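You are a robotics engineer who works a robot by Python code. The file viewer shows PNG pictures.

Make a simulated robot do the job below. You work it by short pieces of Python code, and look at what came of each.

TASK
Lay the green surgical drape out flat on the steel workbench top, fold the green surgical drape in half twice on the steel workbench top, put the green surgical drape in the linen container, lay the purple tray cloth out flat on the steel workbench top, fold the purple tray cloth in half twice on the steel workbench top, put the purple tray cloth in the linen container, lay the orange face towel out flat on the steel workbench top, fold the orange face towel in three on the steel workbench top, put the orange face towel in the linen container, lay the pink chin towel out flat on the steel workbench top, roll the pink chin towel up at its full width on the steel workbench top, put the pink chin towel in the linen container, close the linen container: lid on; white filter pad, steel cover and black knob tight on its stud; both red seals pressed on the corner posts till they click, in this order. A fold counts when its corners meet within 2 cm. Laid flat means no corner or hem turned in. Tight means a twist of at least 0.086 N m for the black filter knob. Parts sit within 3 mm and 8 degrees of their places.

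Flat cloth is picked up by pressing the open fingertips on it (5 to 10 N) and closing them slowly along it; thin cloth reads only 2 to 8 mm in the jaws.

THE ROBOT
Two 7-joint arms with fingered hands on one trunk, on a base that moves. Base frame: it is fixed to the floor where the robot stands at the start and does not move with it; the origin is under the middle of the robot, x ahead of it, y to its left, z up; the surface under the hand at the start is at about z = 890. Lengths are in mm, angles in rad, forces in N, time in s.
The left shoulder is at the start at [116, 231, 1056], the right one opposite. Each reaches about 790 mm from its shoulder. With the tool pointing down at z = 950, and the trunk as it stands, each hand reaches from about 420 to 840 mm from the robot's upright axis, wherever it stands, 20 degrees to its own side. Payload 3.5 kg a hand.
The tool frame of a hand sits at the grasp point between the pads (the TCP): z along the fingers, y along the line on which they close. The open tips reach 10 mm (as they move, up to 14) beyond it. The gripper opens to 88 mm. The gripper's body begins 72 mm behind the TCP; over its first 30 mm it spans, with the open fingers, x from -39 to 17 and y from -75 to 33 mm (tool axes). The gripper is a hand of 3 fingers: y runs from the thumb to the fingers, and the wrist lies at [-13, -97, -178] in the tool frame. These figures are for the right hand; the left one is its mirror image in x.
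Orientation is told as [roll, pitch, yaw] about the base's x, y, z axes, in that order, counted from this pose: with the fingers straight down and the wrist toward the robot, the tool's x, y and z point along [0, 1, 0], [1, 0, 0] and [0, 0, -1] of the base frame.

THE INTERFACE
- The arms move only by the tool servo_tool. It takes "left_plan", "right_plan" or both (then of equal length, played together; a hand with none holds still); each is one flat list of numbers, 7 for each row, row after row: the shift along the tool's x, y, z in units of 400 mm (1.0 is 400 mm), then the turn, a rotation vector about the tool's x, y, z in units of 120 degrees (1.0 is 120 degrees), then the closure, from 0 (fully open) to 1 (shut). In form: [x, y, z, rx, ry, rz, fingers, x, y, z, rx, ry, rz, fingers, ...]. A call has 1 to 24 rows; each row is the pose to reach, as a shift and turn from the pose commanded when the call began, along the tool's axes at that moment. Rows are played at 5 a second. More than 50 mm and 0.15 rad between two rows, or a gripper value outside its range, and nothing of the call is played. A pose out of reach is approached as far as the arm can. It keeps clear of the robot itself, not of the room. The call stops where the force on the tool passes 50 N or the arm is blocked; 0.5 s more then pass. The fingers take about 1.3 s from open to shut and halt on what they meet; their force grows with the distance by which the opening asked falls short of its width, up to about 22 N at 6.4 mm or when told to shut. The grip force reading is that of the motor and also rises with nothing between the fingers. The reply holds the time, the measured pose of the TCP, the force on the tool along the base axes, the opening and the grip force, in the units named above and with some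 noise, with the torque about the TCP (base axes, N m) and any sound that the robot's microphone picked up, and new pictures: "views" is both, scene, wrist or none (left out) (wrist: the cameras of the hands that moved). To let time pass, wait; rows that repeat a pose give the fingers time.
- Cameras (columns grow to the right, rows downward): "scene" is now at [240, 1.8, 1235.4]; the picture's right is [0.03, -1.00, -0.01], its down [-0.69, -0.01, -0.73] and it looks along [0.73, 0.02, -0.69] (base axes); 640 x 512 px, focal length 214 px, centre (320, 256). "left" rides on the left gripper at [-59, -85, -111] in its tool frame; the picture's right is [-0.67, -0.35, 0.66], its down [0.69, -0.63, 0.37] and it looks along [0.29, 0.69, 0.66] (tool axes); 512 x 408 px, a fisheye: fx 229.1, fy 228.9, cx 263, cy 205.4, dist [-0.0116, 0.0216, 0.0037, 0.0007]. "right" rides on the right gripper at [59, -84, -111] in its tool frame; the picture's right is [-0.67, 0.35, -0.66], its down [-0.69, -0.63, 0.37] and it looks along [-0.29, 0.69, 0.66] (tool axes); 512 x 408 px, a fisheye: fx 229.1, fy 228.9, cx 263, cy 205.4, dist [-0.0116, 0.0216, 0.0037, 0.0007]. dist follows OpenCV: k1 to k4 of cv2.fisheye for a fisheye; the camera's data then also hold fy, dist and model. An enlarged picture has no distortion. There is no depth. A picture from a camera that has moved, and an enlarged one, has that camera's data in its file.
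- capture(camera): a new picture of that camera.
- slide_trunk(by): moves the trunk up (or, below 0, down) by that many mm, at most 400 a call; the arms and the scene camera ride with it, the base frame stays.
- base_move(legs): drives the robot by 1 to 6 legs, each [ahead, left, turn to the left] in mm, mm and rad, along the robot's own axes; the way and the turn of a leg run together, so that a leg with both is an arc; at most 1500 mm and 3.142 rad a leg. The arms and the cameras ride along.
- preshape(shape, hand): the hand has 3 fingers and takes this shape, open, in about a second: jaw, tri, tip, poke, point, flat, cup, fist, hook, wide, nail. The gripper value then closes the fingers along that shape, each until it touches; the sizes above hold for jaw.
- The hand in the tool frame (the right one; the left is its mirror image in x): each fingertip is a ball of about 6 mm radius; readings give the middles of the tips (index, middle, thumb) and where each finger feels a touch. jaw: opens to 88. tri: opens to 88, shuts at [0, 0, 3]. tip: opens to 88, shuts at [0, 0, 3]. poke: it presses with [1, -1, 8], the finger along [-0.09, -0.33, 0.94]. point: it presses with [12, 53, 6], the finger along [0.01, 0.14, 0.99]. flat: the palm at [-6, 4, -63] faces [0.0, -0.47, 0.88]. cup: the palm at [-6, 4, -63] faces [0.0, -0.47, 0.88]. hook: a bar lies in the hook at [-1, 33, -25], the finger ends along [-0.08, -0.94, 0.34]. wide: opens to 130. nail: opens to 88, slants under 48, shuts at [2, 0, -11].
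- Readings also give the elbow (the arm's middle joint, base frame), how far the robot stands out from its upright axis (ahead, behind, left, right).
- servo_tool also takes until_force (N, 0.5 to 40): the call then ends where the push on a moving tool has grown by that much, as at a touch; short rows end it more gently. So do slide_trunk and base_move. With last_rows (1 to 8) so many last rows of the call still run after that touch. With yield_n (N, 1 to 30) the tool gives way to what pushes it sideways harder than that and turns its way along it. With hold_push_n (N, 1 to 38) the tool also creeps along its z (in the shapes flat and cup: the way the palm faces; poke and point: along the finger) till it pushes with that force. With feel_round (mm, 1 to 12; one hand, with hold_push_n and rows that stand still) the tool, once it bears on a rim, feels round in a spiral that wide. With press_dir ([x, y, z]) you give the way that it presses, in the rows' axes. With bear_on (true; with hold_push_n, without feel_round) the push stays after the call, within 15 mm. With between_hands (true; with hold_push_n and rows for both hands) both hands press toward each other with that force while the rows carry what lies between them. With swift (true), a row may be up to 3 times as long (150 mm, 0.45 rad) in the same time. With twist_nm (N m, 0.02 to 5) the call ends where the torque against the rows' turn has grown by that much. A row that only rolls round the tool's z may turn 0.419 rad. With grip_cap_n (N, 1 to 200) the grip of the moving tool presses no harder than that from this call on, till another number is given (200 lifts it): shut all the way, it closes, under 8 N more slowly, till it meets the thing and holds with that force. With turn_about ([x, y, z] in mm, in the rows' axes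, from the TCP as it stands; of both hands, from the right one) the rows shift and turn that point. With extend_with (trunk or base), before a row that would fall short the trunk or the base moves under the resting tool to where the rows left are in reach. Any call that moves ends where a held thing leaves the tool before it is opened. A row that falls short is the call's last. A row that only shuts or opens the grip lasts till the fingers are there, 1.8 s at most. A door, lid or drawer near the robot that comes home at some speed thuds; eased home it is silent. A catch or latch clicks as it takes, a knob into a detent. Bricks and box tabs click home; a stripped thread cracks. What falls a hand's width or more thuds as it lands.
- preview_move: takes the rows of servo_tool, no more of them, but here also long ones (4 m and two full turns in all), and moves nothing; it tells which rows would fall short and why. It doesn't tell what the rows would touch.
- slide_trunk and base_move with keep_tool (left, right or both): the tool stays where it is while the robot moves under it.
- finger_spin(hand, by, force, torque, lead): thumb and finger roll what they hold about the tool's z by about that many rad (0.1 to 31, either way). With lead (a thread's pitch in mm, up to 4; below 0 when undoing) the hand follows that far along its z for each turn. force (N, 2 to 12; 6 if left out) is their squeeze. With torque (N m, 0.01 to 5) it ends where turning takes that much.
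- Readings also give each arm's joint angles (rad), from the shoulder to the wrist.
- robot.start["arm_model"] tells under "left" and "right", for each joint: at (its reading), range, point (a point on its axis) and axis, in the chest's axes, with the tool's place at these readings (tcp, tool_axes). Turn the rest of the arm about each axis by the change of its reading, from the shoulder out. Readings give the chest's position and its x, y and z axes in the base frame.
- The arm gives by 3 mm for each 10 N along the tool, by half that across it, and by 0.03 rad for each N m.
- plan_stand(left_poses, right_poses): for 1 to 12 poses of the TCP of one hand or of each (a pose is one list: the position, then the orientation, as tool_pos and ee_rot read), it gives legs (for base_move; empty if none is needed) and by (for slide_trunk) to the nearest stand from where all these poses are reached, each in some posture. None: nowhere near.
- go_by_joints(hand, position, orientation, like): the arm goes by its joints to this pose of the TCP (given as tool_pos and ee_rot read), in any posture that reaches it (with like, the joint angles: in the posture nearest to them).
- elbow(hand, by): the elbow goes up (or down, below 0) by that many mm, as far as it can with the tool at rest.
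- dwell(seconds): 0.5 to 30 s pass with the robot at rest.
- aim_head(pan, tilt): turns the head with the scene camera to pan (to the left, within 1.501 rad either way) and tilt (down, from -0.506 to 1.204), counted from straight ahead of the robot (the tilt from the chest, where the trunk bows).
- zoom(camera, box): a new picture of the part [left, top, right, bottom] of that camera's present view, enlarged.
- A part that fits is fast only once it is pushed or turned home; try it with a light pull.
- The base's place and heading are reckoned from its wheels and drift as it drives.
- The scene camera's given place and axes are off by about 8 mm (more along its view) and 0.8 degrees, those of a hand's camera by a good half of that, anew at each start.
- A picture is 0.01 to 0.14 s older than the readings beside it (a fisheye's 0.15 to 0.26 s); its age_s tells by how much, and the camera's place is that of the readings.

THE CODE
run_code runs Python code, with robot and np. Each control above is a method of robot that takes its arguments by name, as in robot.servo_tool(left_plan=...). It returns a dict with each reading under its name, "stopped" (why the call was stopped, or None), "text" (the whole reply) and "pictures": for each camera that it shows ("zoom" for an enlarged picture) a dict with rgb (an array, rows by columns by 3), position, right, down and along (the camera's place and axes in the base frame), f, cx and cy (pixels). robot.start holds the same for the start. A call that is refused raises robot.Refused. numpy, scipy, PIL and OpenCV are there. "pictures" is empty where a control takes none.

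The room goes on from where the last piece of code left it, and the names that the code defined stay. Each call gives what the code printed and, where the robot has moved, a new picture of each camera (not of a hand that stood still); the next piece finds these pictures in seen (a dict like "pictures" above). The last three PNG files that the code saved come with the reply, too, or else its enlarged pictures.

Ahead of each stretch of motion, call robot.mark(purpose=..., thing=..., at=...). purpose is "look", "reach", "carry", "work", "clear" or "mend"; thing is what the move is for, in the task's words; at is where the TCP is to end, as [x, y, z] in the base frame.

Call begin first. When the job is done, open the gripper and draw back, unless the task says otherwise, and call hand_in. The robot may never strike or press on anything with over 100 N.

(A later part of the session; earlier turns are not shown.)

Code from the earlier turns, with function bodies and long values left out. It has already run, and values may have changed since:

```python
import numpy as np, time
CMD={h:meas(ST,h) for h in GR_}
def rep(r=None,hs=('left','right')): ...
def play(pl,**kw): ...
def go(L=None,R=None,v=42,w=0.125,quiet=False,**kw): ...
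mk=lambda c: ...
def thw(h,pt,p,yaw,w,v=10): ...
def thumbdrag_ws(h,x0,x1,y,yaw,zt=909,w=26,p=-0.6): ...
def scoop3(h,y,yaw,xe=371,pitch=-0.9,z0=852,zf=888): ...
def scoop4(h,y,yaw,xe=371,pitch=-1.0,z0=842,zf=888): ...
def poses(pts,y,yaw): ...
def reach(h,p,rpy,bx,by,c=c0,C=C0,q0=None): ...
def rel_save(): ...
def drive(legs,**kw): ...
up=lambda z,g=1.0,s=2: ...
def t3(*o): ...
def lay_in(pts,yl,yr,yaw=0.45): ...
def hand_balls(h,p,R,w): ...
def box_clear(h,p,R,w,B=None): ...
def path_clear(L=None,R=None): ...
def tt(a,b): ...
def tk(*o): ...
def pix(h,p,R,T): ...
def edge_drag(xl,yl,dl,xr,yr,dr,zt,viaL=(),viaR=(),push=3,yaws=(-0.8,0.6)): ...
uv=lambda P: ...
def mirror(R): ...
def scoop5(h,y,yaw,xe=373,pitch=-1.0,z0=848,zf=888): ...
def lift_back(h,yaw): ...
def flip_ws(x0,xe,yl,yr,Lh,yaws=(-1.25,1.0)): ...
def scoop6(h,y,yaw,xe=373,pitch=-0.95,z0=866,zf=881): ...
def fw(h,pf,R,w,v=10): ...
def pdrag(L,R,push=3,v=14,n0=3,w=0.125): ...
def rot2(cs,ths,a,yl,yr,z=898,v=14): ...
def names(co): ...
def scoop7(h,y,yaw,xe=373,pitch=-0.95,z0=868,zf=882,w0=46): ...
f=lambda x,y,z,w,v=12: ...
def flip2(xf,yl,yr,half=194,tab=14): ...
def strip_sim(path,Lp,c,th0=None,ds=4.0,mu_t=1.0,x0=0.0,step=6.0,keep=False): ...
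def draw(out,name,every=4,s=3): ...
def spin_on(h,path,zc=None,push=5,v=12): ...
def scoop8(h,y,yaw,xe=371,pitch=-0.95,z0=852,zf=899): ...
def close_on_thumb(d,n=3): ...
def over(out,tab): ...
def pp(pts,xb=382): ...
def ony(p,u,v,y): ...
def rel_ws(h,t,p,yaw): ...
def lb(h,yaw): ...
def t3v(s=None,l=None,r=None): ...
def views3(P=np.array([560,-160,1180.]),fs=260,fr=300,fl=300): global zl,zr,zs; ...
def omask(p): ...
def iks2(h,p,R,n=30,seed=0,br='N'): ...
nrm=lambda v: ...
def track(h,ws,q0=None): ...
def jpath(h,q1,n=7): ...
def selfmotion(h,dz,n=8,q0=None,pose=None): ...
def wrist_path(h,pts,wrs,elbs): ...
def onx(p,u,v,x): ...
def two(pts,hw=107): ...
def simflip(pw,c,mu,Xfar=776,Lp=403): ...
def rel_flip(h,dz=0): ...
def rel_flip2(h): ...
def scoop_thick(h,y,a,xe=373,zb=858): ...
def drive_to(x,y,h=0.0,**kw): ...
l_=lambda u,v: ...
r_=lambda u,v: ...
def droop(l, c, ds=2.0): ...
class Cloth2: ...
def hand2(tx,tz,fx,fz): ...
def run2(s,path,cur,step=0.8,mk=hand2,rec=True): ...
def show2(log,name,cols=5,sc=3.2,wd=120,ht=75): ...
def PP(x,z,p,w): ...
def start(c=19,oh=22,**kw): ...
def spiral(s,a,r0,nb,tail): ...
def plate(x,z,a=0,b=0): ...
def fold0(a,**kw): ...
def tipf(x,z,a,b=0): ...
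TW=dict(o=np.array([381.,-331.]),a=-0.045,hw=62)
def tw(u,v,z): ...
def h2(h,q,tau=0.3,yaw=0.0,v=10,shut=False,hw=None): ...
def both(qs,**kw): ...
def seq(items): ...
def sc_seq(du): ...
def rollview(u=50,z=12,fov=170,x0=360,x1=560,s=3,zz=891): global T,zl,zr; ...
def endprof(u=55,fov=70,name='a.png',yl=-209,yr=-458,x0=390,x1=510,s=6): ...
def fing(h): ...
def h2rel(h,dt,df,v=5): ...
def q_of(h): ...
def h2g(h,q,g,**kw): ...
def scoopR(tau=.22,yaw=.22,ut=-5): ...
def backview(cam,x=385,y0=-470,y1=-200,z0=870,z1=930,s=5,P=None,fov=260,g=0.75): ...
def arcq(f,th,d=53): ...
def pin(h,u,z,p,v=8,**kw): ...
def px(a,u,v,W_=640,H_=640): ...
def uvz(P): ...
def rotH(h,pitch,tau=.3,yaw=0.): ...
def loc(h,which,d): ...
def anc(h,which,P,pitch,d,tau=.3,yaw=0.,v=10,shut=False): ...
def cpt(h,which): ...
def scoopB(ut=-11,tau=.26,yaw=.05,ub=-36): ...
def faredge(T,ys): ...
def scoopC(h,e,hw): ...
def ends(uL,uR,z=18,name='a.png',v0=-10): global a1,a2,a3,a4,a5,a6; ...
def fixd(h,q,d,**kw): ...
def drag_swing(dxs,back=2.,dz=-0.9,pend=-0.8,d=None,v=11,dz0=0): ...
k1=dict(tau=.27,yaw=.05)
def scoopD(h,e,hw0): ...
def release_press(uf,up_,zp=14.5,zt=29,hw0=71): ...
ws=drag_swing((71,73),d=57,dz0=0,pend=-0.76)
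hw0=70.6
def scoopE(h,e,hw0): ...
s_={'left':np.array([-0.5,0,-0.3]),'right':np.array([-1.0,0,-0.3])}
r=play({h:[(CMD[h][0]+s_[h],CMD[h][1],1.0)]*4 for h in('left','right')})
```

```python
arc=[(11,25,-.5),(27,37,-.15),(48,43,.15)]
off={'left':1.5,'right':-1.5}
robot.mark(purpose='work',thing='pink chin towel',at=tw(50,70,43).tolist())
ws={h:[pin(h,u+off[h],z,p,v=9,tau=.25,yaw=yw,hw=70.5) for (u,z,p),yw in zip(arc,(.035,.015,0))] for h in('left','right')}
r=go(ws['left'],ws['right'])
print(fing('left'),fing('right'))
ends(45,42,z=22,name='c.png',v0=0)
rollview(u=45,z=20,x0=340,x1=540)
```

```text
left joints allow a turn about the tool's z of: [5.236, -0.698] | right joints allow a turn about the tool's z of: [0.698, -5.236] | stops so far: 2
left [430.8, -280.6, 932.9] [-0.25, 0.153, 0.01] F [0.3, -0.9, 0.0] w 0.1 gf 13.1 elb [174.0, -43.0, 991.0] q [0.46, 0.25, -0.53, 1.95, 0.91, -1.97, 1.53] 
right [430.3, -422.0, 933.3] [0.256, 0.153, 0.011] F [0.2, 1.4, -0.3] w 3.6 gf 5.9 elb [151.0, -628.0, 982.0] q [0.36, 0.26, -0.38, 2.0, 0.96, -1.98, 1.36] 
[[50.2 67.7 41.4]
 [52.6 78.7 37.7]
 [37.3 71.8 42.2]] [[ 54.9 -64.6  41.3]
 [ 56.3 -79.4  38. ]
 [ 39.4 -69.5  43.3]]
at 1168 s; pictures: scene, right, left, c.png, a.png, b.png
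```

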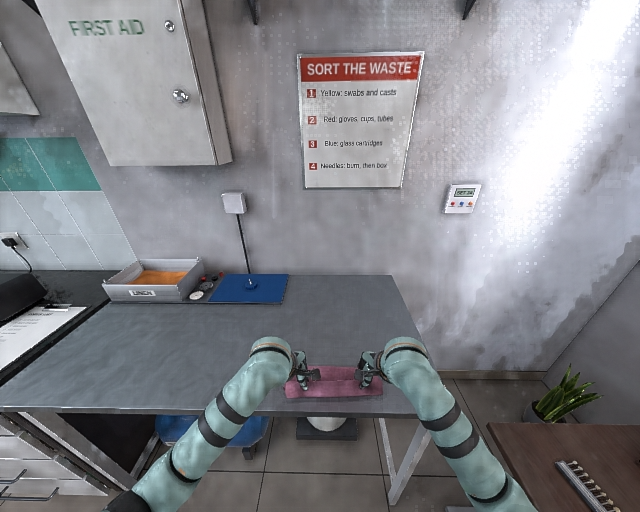

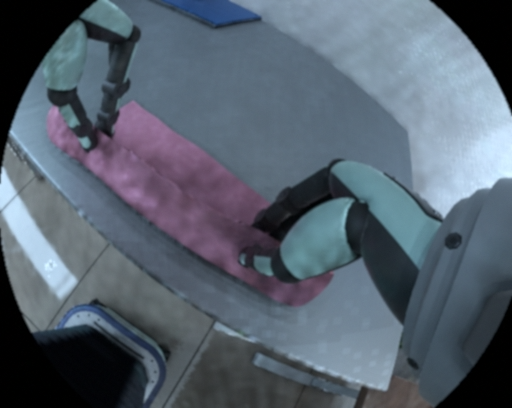

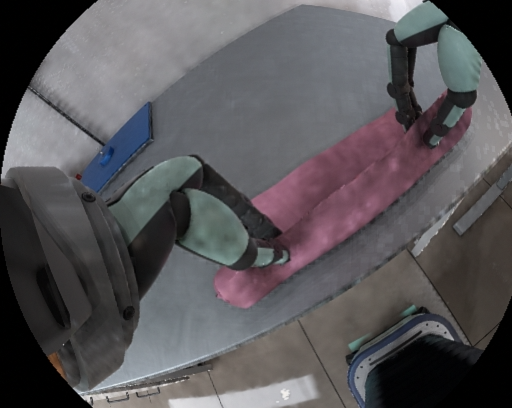

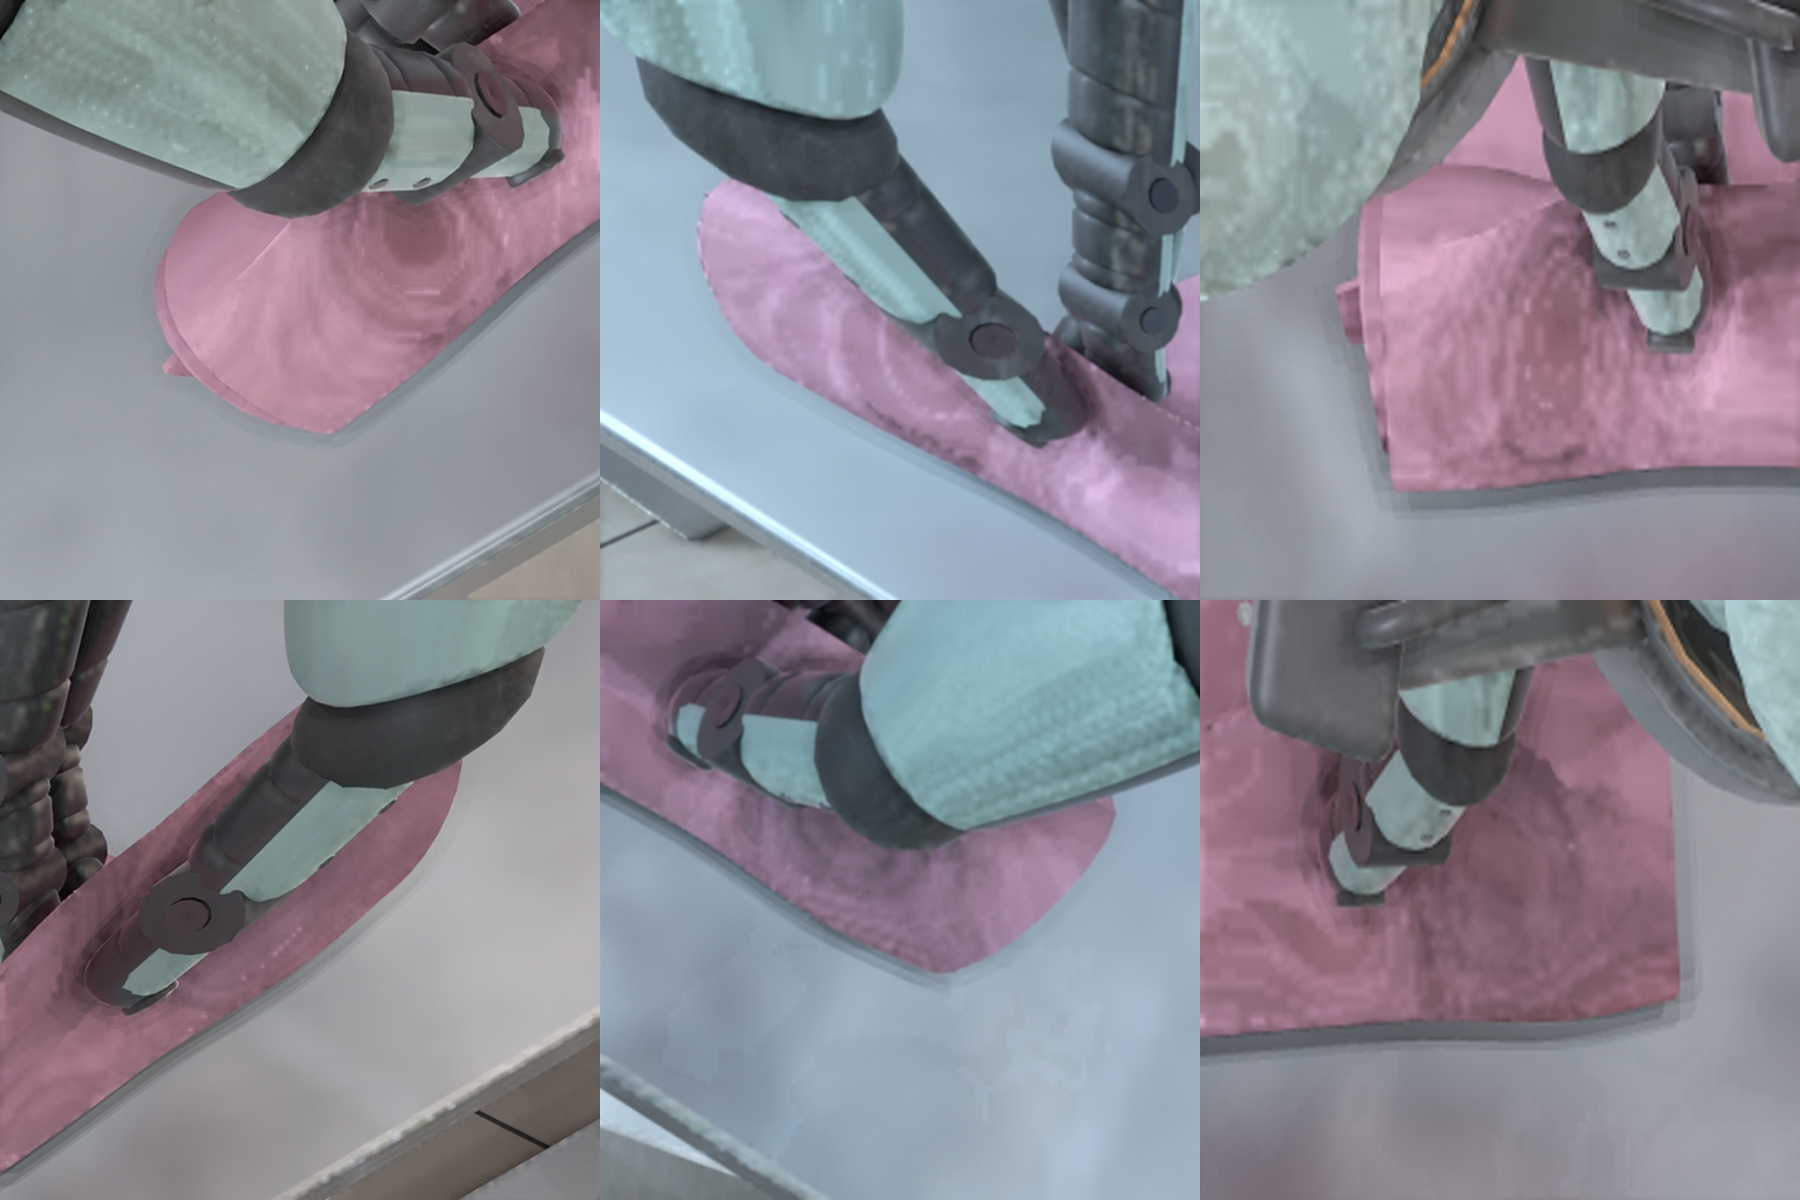

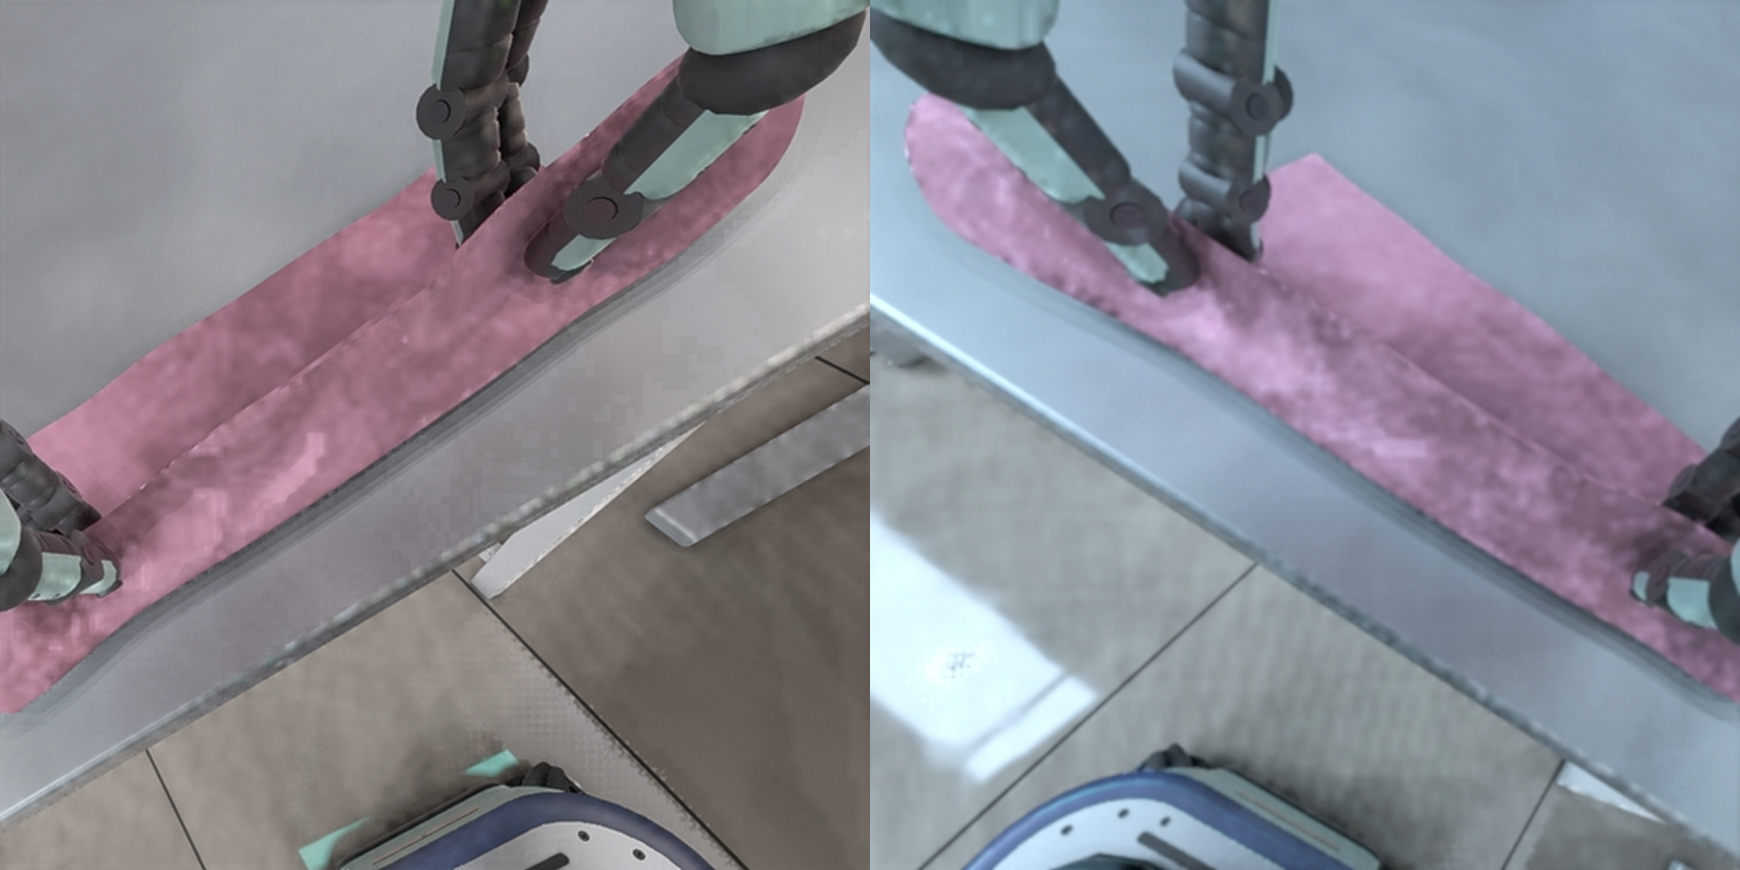

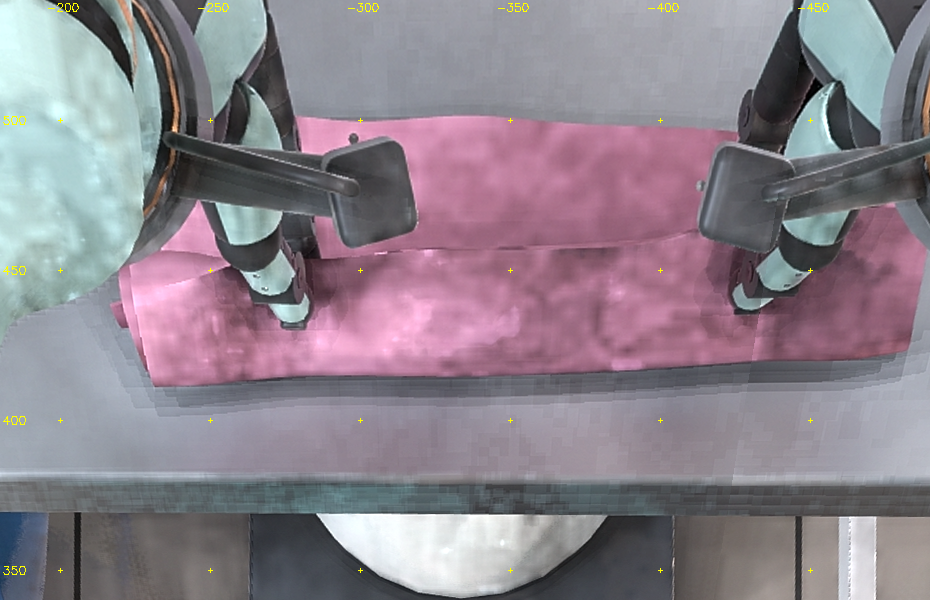

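```python
arcL=[(74,42,.45),(93,35,.6),(101,27,.64)];arcR=[(66,42,.45),(81,35,.6),(88,27,.64)]
robot.mark(purpose='work',thing='pink chin towel',at=tw(101,70,27).tolist())
ws={h:[pin(h,u,z,p,v=9,tau=.25,yaw=0,hw=70.4) for (u,z,p) in a_] for h,a_ in(('left',arcL),('right',arcR))}
r=go(ws['left'],ws['right'])
print(fing('left'),fing('right'))
ends(85,80,z=18,name='c.png',v0=0)
rollview(u=80,z=18,x0=380,x1=580)
```

```text
left joints allow a turn about the tool's z of: [1.571, -1.047] | right joints allow a turn about the tool's z of: [1.396, -1.571] | stops so far: 2
left [484.0, -280.2, 916.7] [-0.249, 0.638, 0.013] F [0.8, -0.4, 0.3] w 0.1 gf 12.8 elb [267.0, -70.0, 1058.0] q [0.82, 0.22, -0.47, 1.29, 1.43, -2.1, 1.54] 
right [472.8, -422.6, 917.0] [0.255, 0.638, 0.014] F [1.6, 0.5, 0.8] w 3.2 gf 6.1 elb [243.0, -601.0, 1037.0] q [0.71, 0.23, -0.32, 1.4, 1.44, -2.27, 1.51] 
[[103.8  67.   25.6]
 [102.6  78.6  21.2]
 [ 91.2  71.6  32.4]] [[ 95.3 -65.6  22.4]
 [ 93.7 -79.3  19.4]
 [ 82.5 -70.5  31.4]]
at 1170 s; pictures: scene, right, left, c.png, a.png, b.png
```

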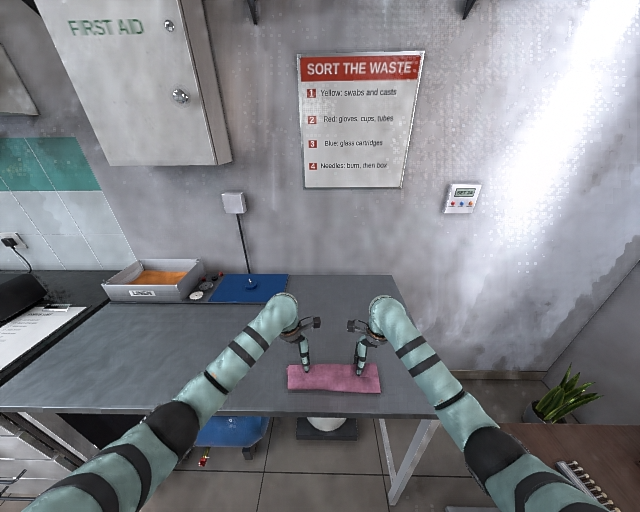

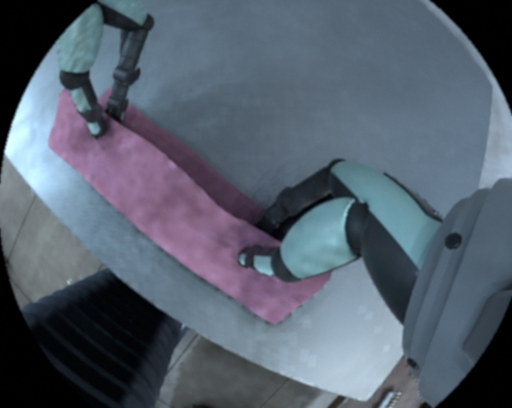

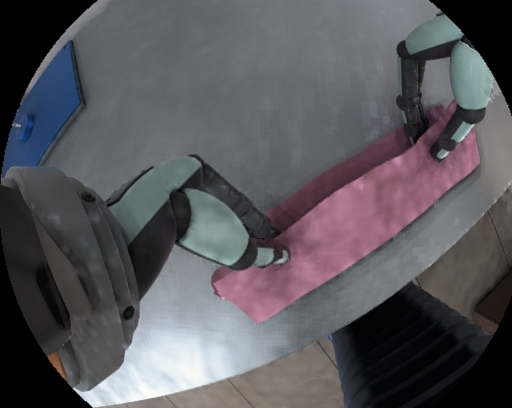

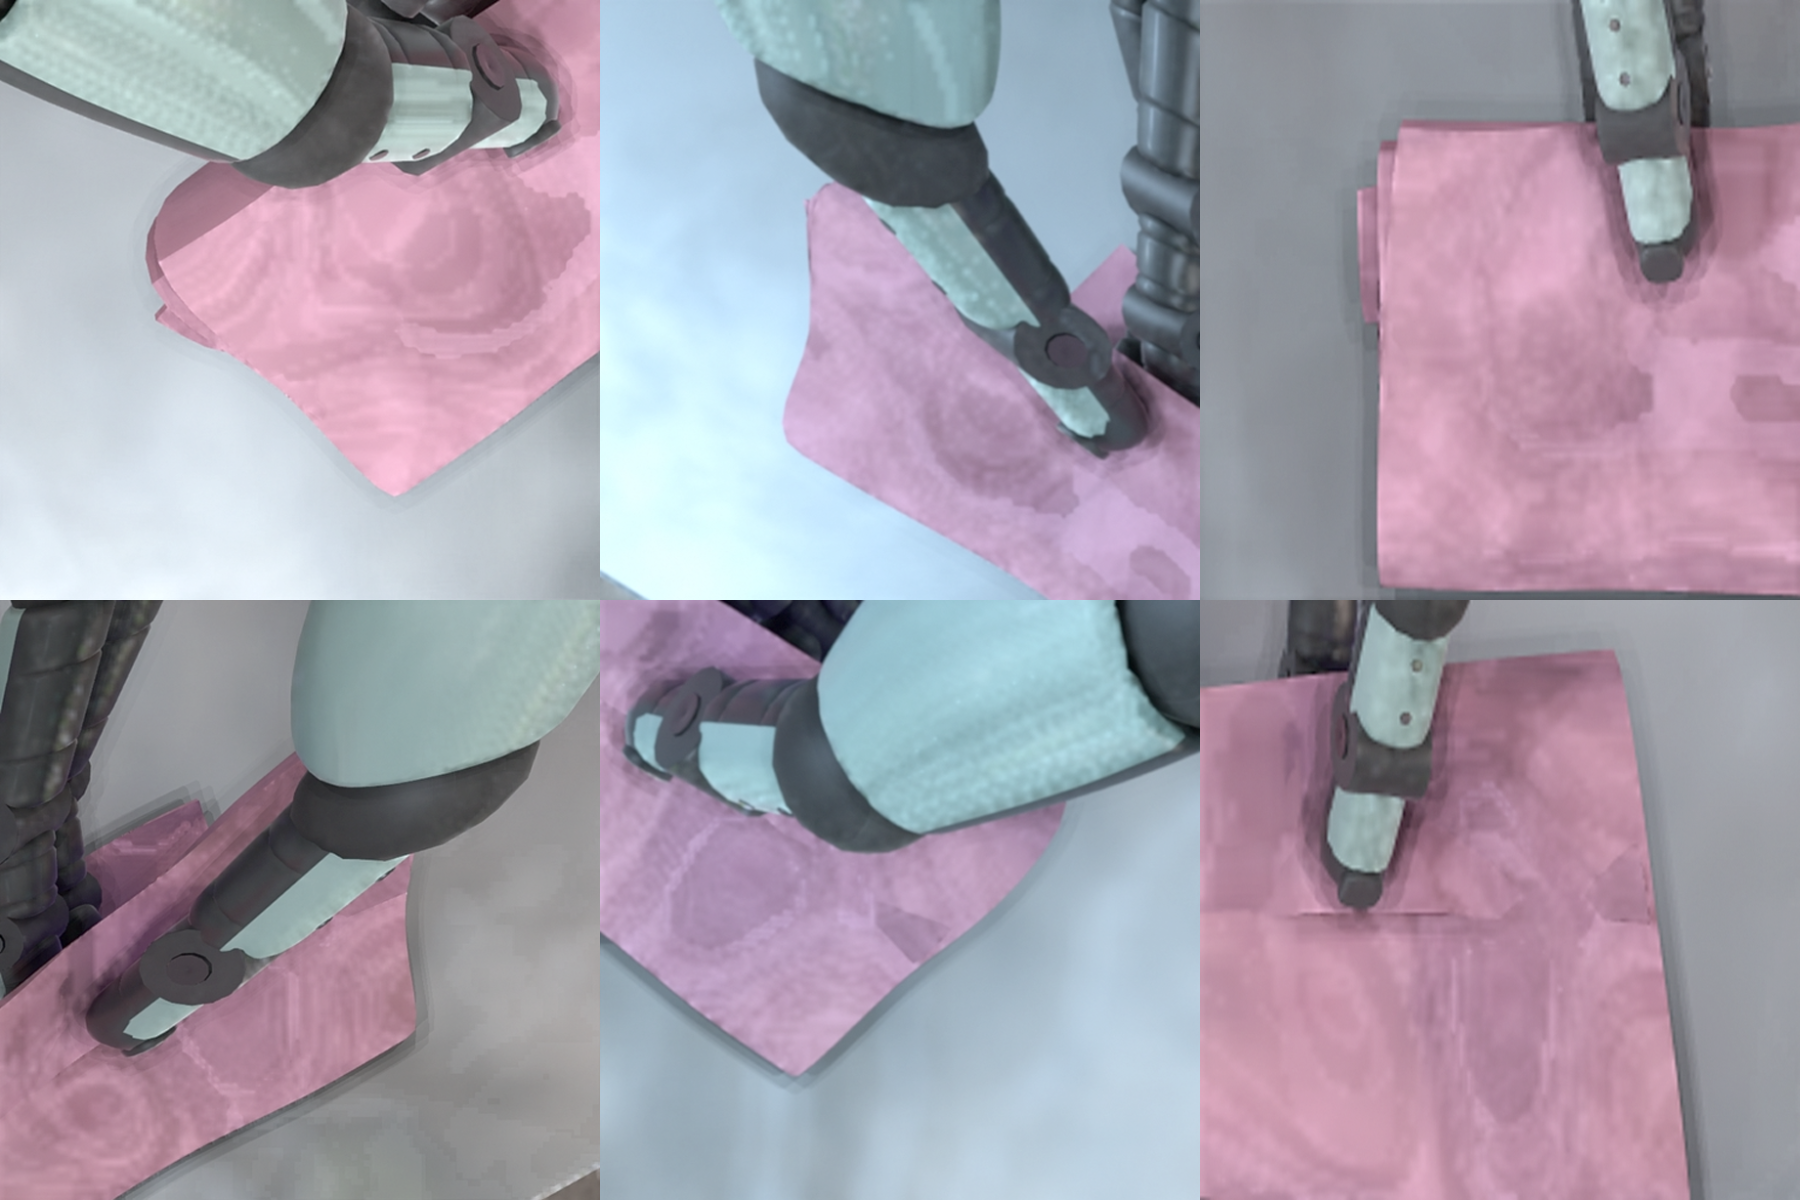

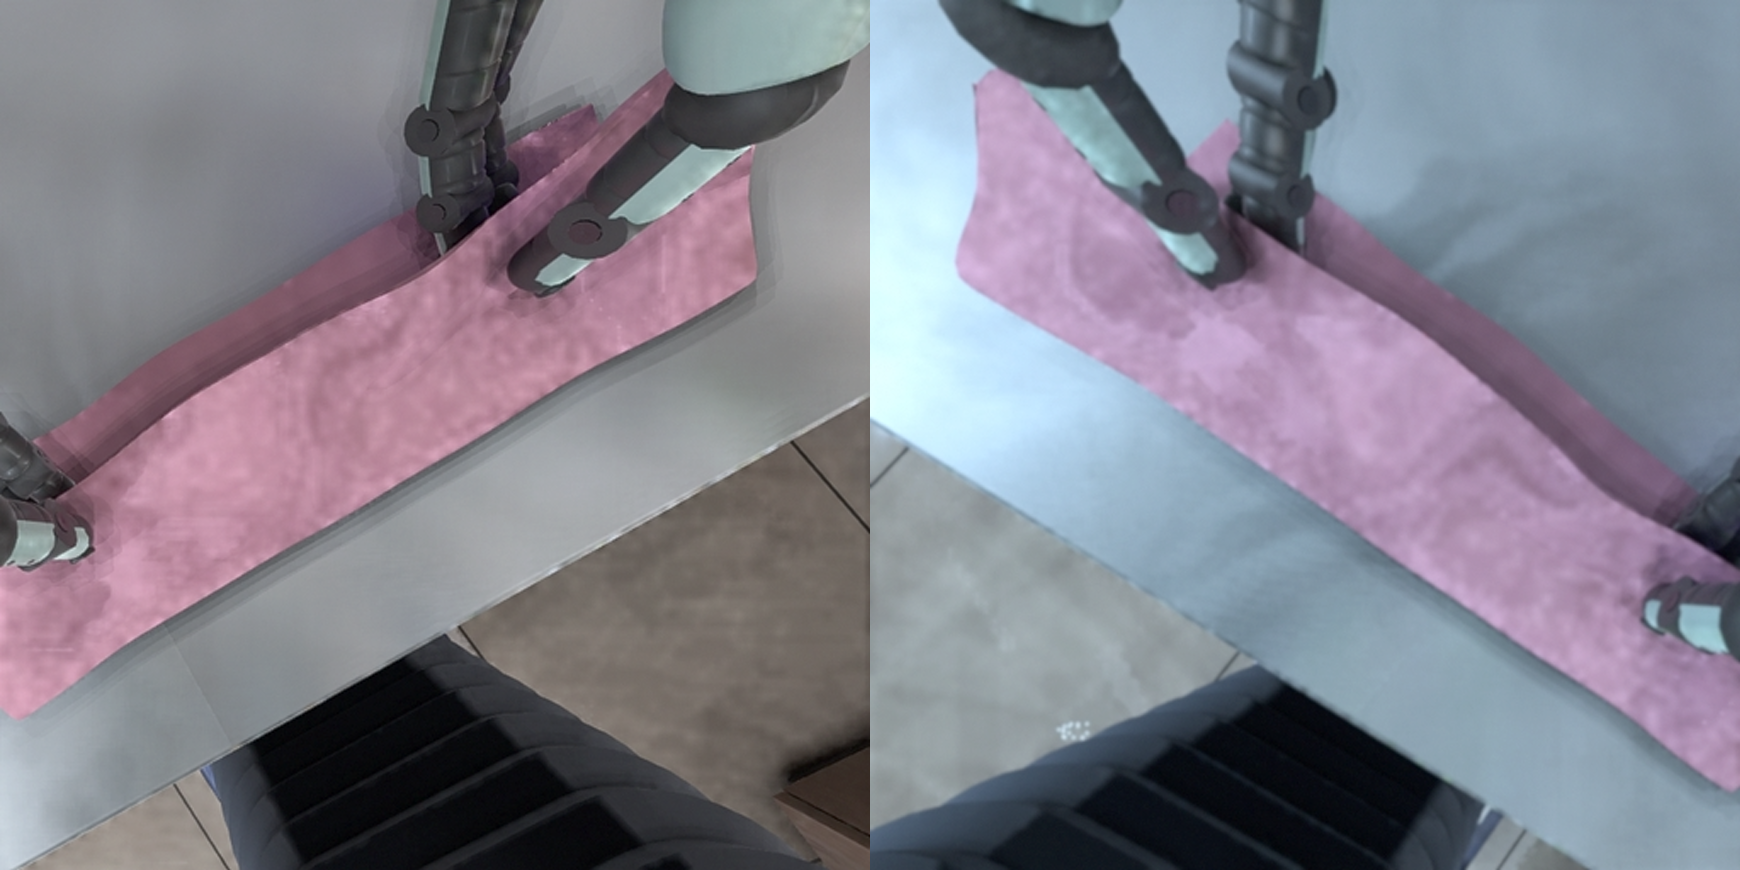

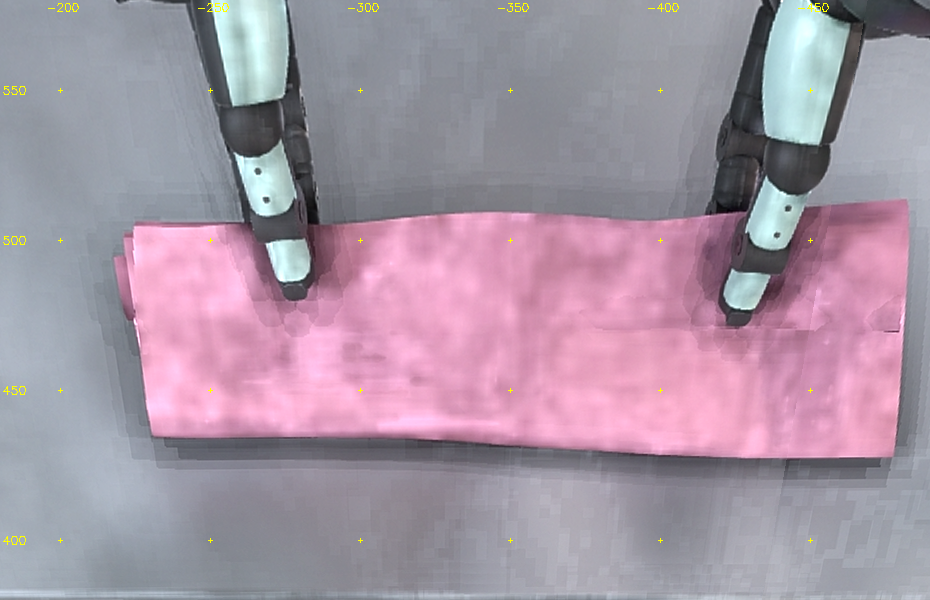

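```python
arcL=[(91,35,.58),(76,36,.52),(73,28,.64)];arcR=[(80,35,.58),(68,36,.52),(65,28,.64)]
robot.mark(purpose='mend',thing='pink chin towel',at=tw(73,70,28).tolist())
ws={h:[pin(h,u,z,p,v=8,tau=.25,yaw=0,hw=70.4) for (u,z,p) in a_] for h,a_ in(('left',arcL),('right',arcR))}
r=go(ws['left'],ws['right'])
print(fing('left'),fing('right'))
ends(58,54,z=18,name='c.png',v0=0)
rollview(u=58,z=18,x0=360,x1=560)
```

```text
left joints allow a turn about the tool's z of: [1.745, -1.396] | right joints allow a turn about the tool's z of: [1.571, -1.92] | stops so far: 2
left [456.6, -280.2, 917.2] [-0.249, 0.639, 0.015] F [0.6, -1.9, 0.5] w 0.1 gf 13.3 elb [253.0, -59.0, 1047.0] q [0.75, 0.25, -0.5, 1.44, 1.48, -2.17, 1.66] 
right [449.2, -423.2, 918.7] [0.254, 0.642, 0.013] F [-0.1, 1.4, -0.2] w 3.2 gf 6.1 elb [230.0, -610.0, 1027.0] q [0.65, 0.25, -0.34, 1.52, 1.51, -2.33, 1.61] 
[[75.3 67.5 26.2]
 [75.4 79.  21.4]
 [63.9 71.9 32.9]] [[ 71.7 -66.   24.1]
 [ 70.  -79.7  21.1]
 [ 58.9 -70.9  33.1]]
at 1172 s; pictures: scene, right, left, c.png, a.png, b.png
```

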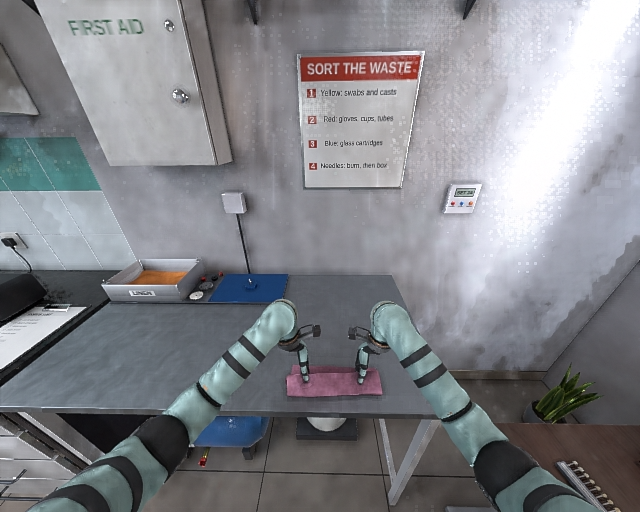

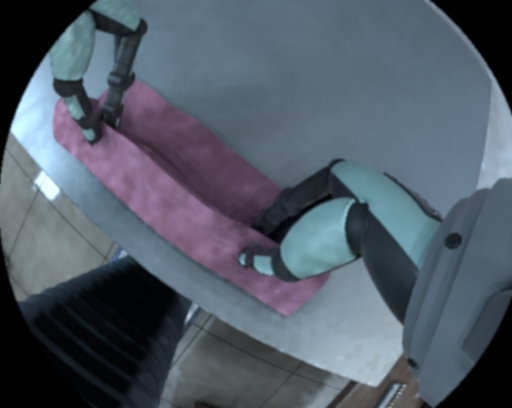

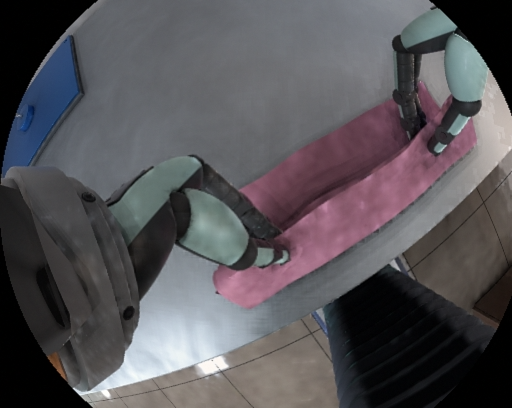

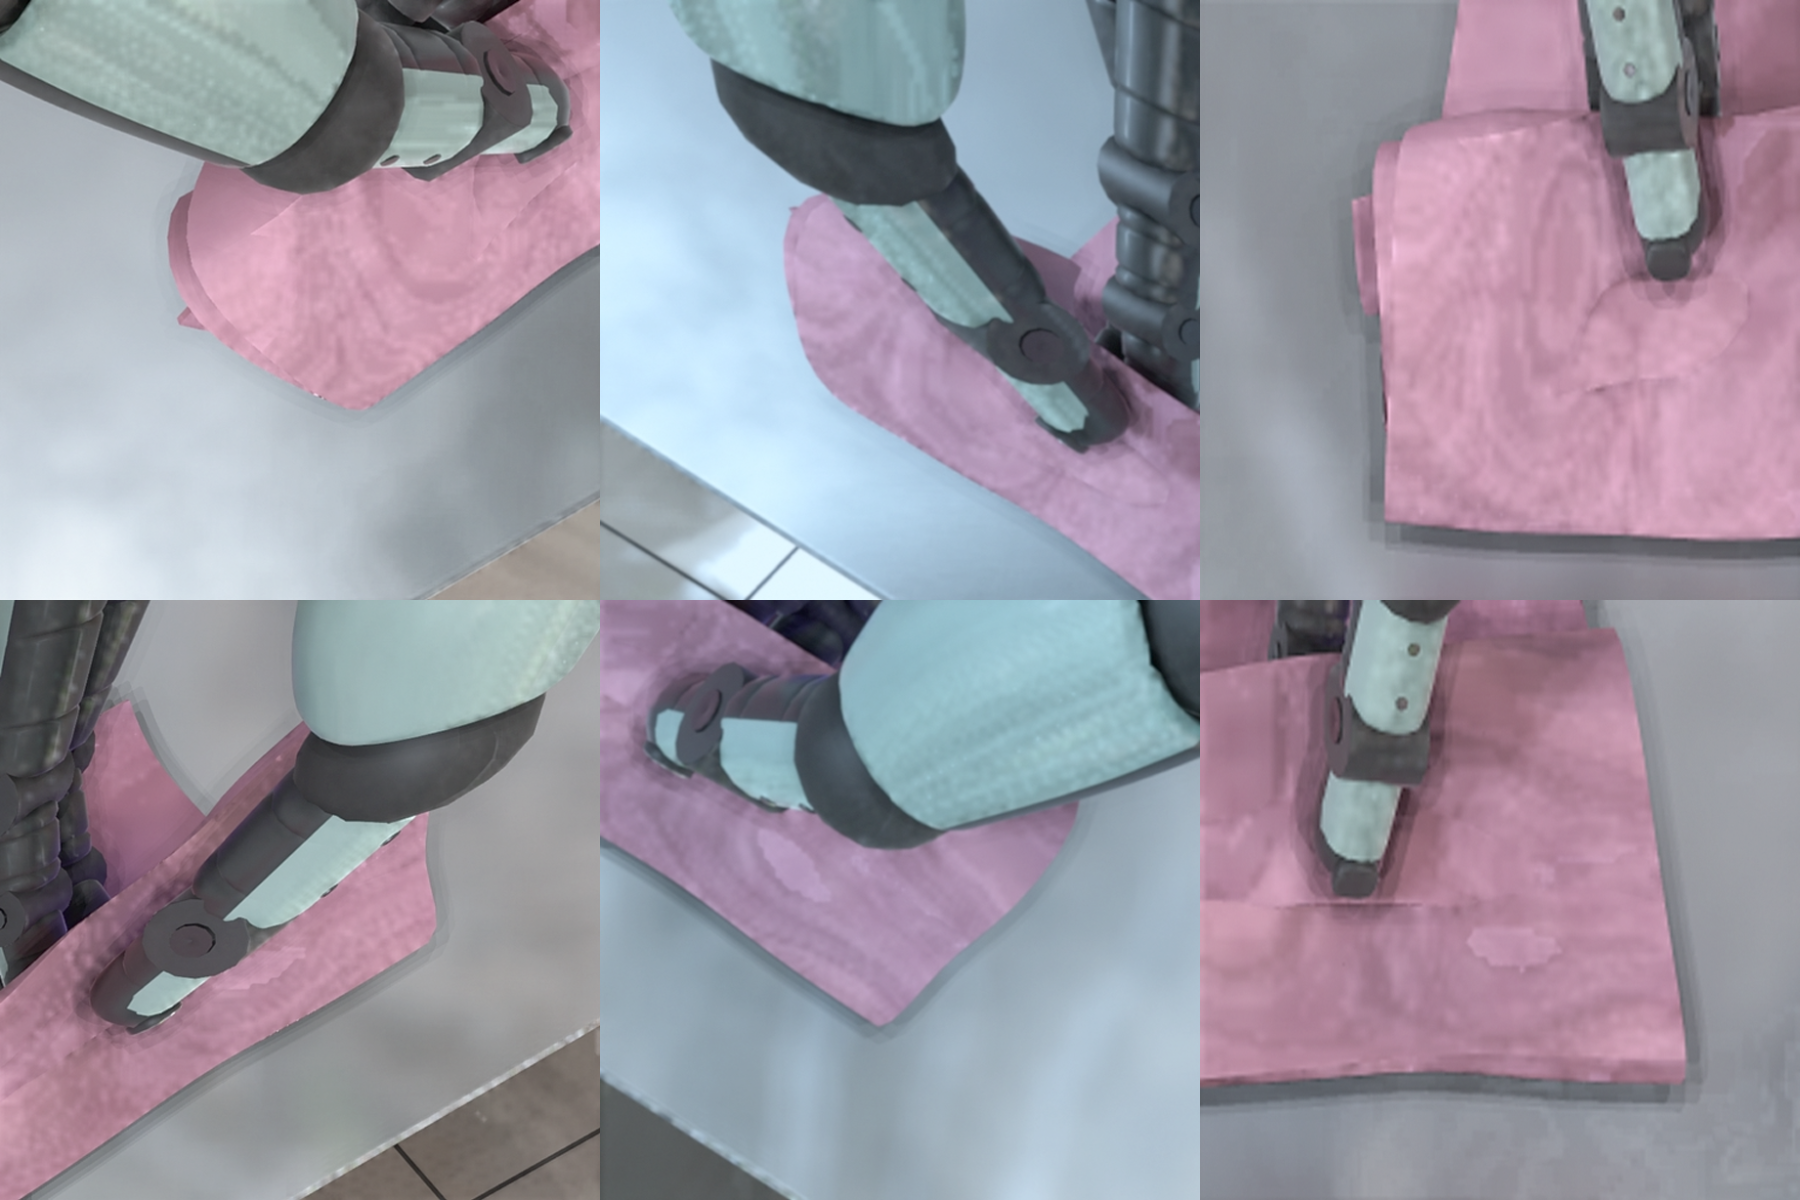

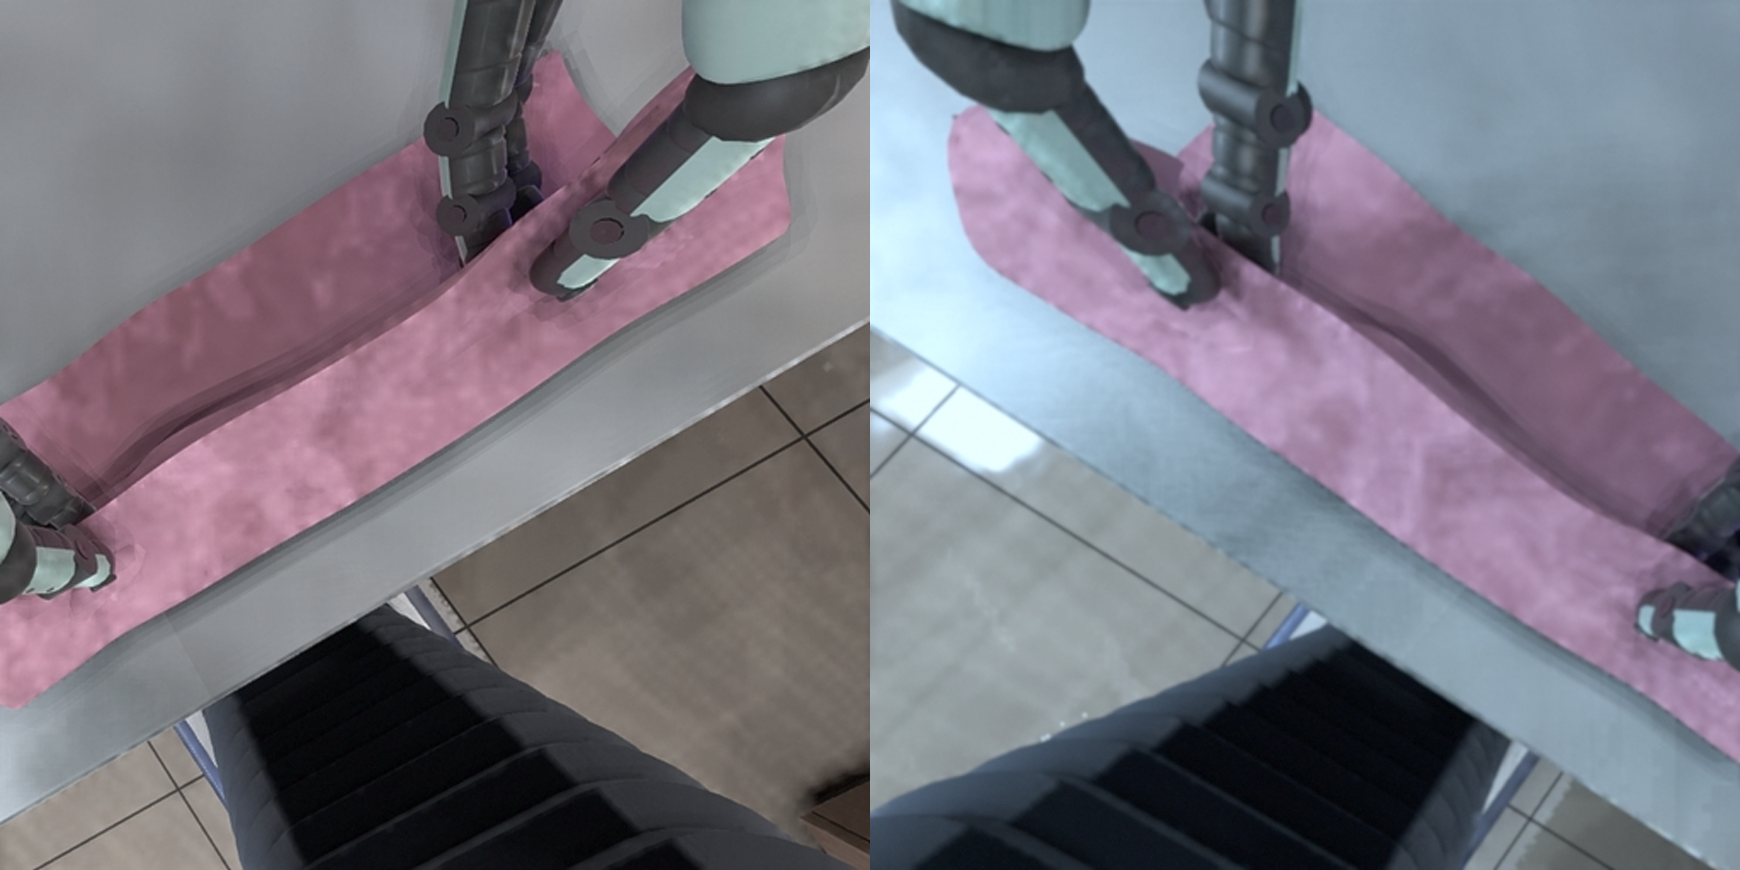

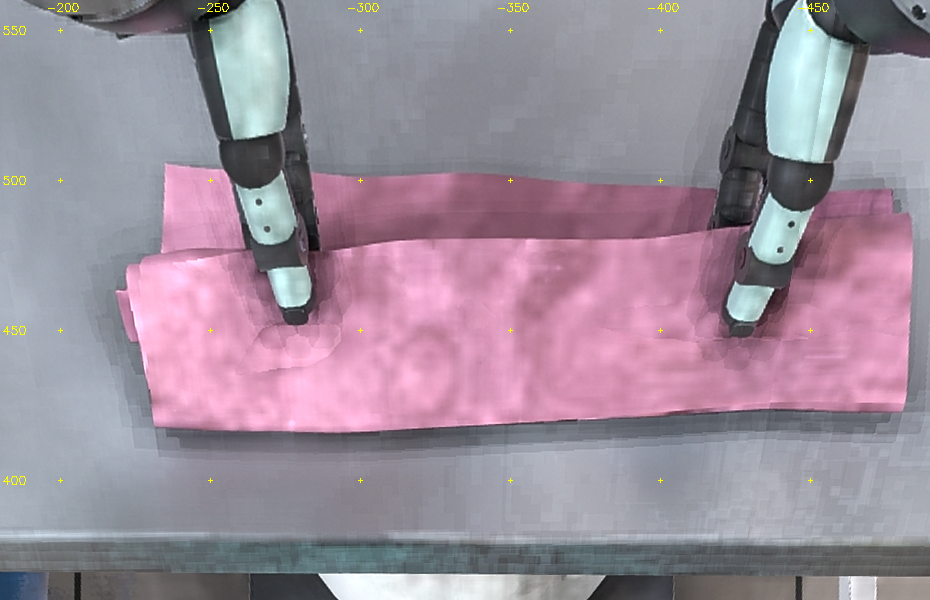

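```python
TW['hw']=73.0
oL=release_press(73.5,67,zp=15.5,zt=30,hw0=70.4)['left'];oR=release_press(66.5,70,zp=15.5,zt=30,hw0=70.4)['right']
robot.mark(purpose='reach',thing='pink chin towel',at=oL[-1]['p'].tolist())
r=go(oL[:3],oR[:3])
print(fing('left'),fing('right'))
ends(60,60,z=15,name='c.png',v0=0)
rollview(u=60,z=15,x0=360,x1=560)
```

```text
left joints allow a turn about the tool's z of: [2.793, -0.873] | right joints allow a turn about the tool's z of: [0.873, -5.061] | stops so far: 2
left [470.2, -280.0, 929.1] [-0.257, 0.16, 0.009] F [-0.8, -0.1, 1.3] w 31.6 gf 0.1 elb [209.0, -29.0, 1016.0] q [0.58, 0.32, -0.57, 1.79, 0.96, -1.83, 1.52] 
right [464.5, -421.3, 929.9] [0.268, 0.164, 0.012] F [-0.3, -0.4, 0.6] w 30.2 gf 0.0 elb [181.0, -632.0, 996.0] q [0.46, 0.3, -0.39, 1.86, 0.97, -1.88, 1.33] 
[[111.4  65.6  34.9]
 [110.7  79.9  30.5]
 [ 66.8  70.6  41.1]] [[104.2 -64.7  35.6]
 [103.  -77.3  30.8]
 [ 60.9 -69.6  42.2]]
at 1174 s; pictures: scene, right, left, c.png, a.png, b.png
```

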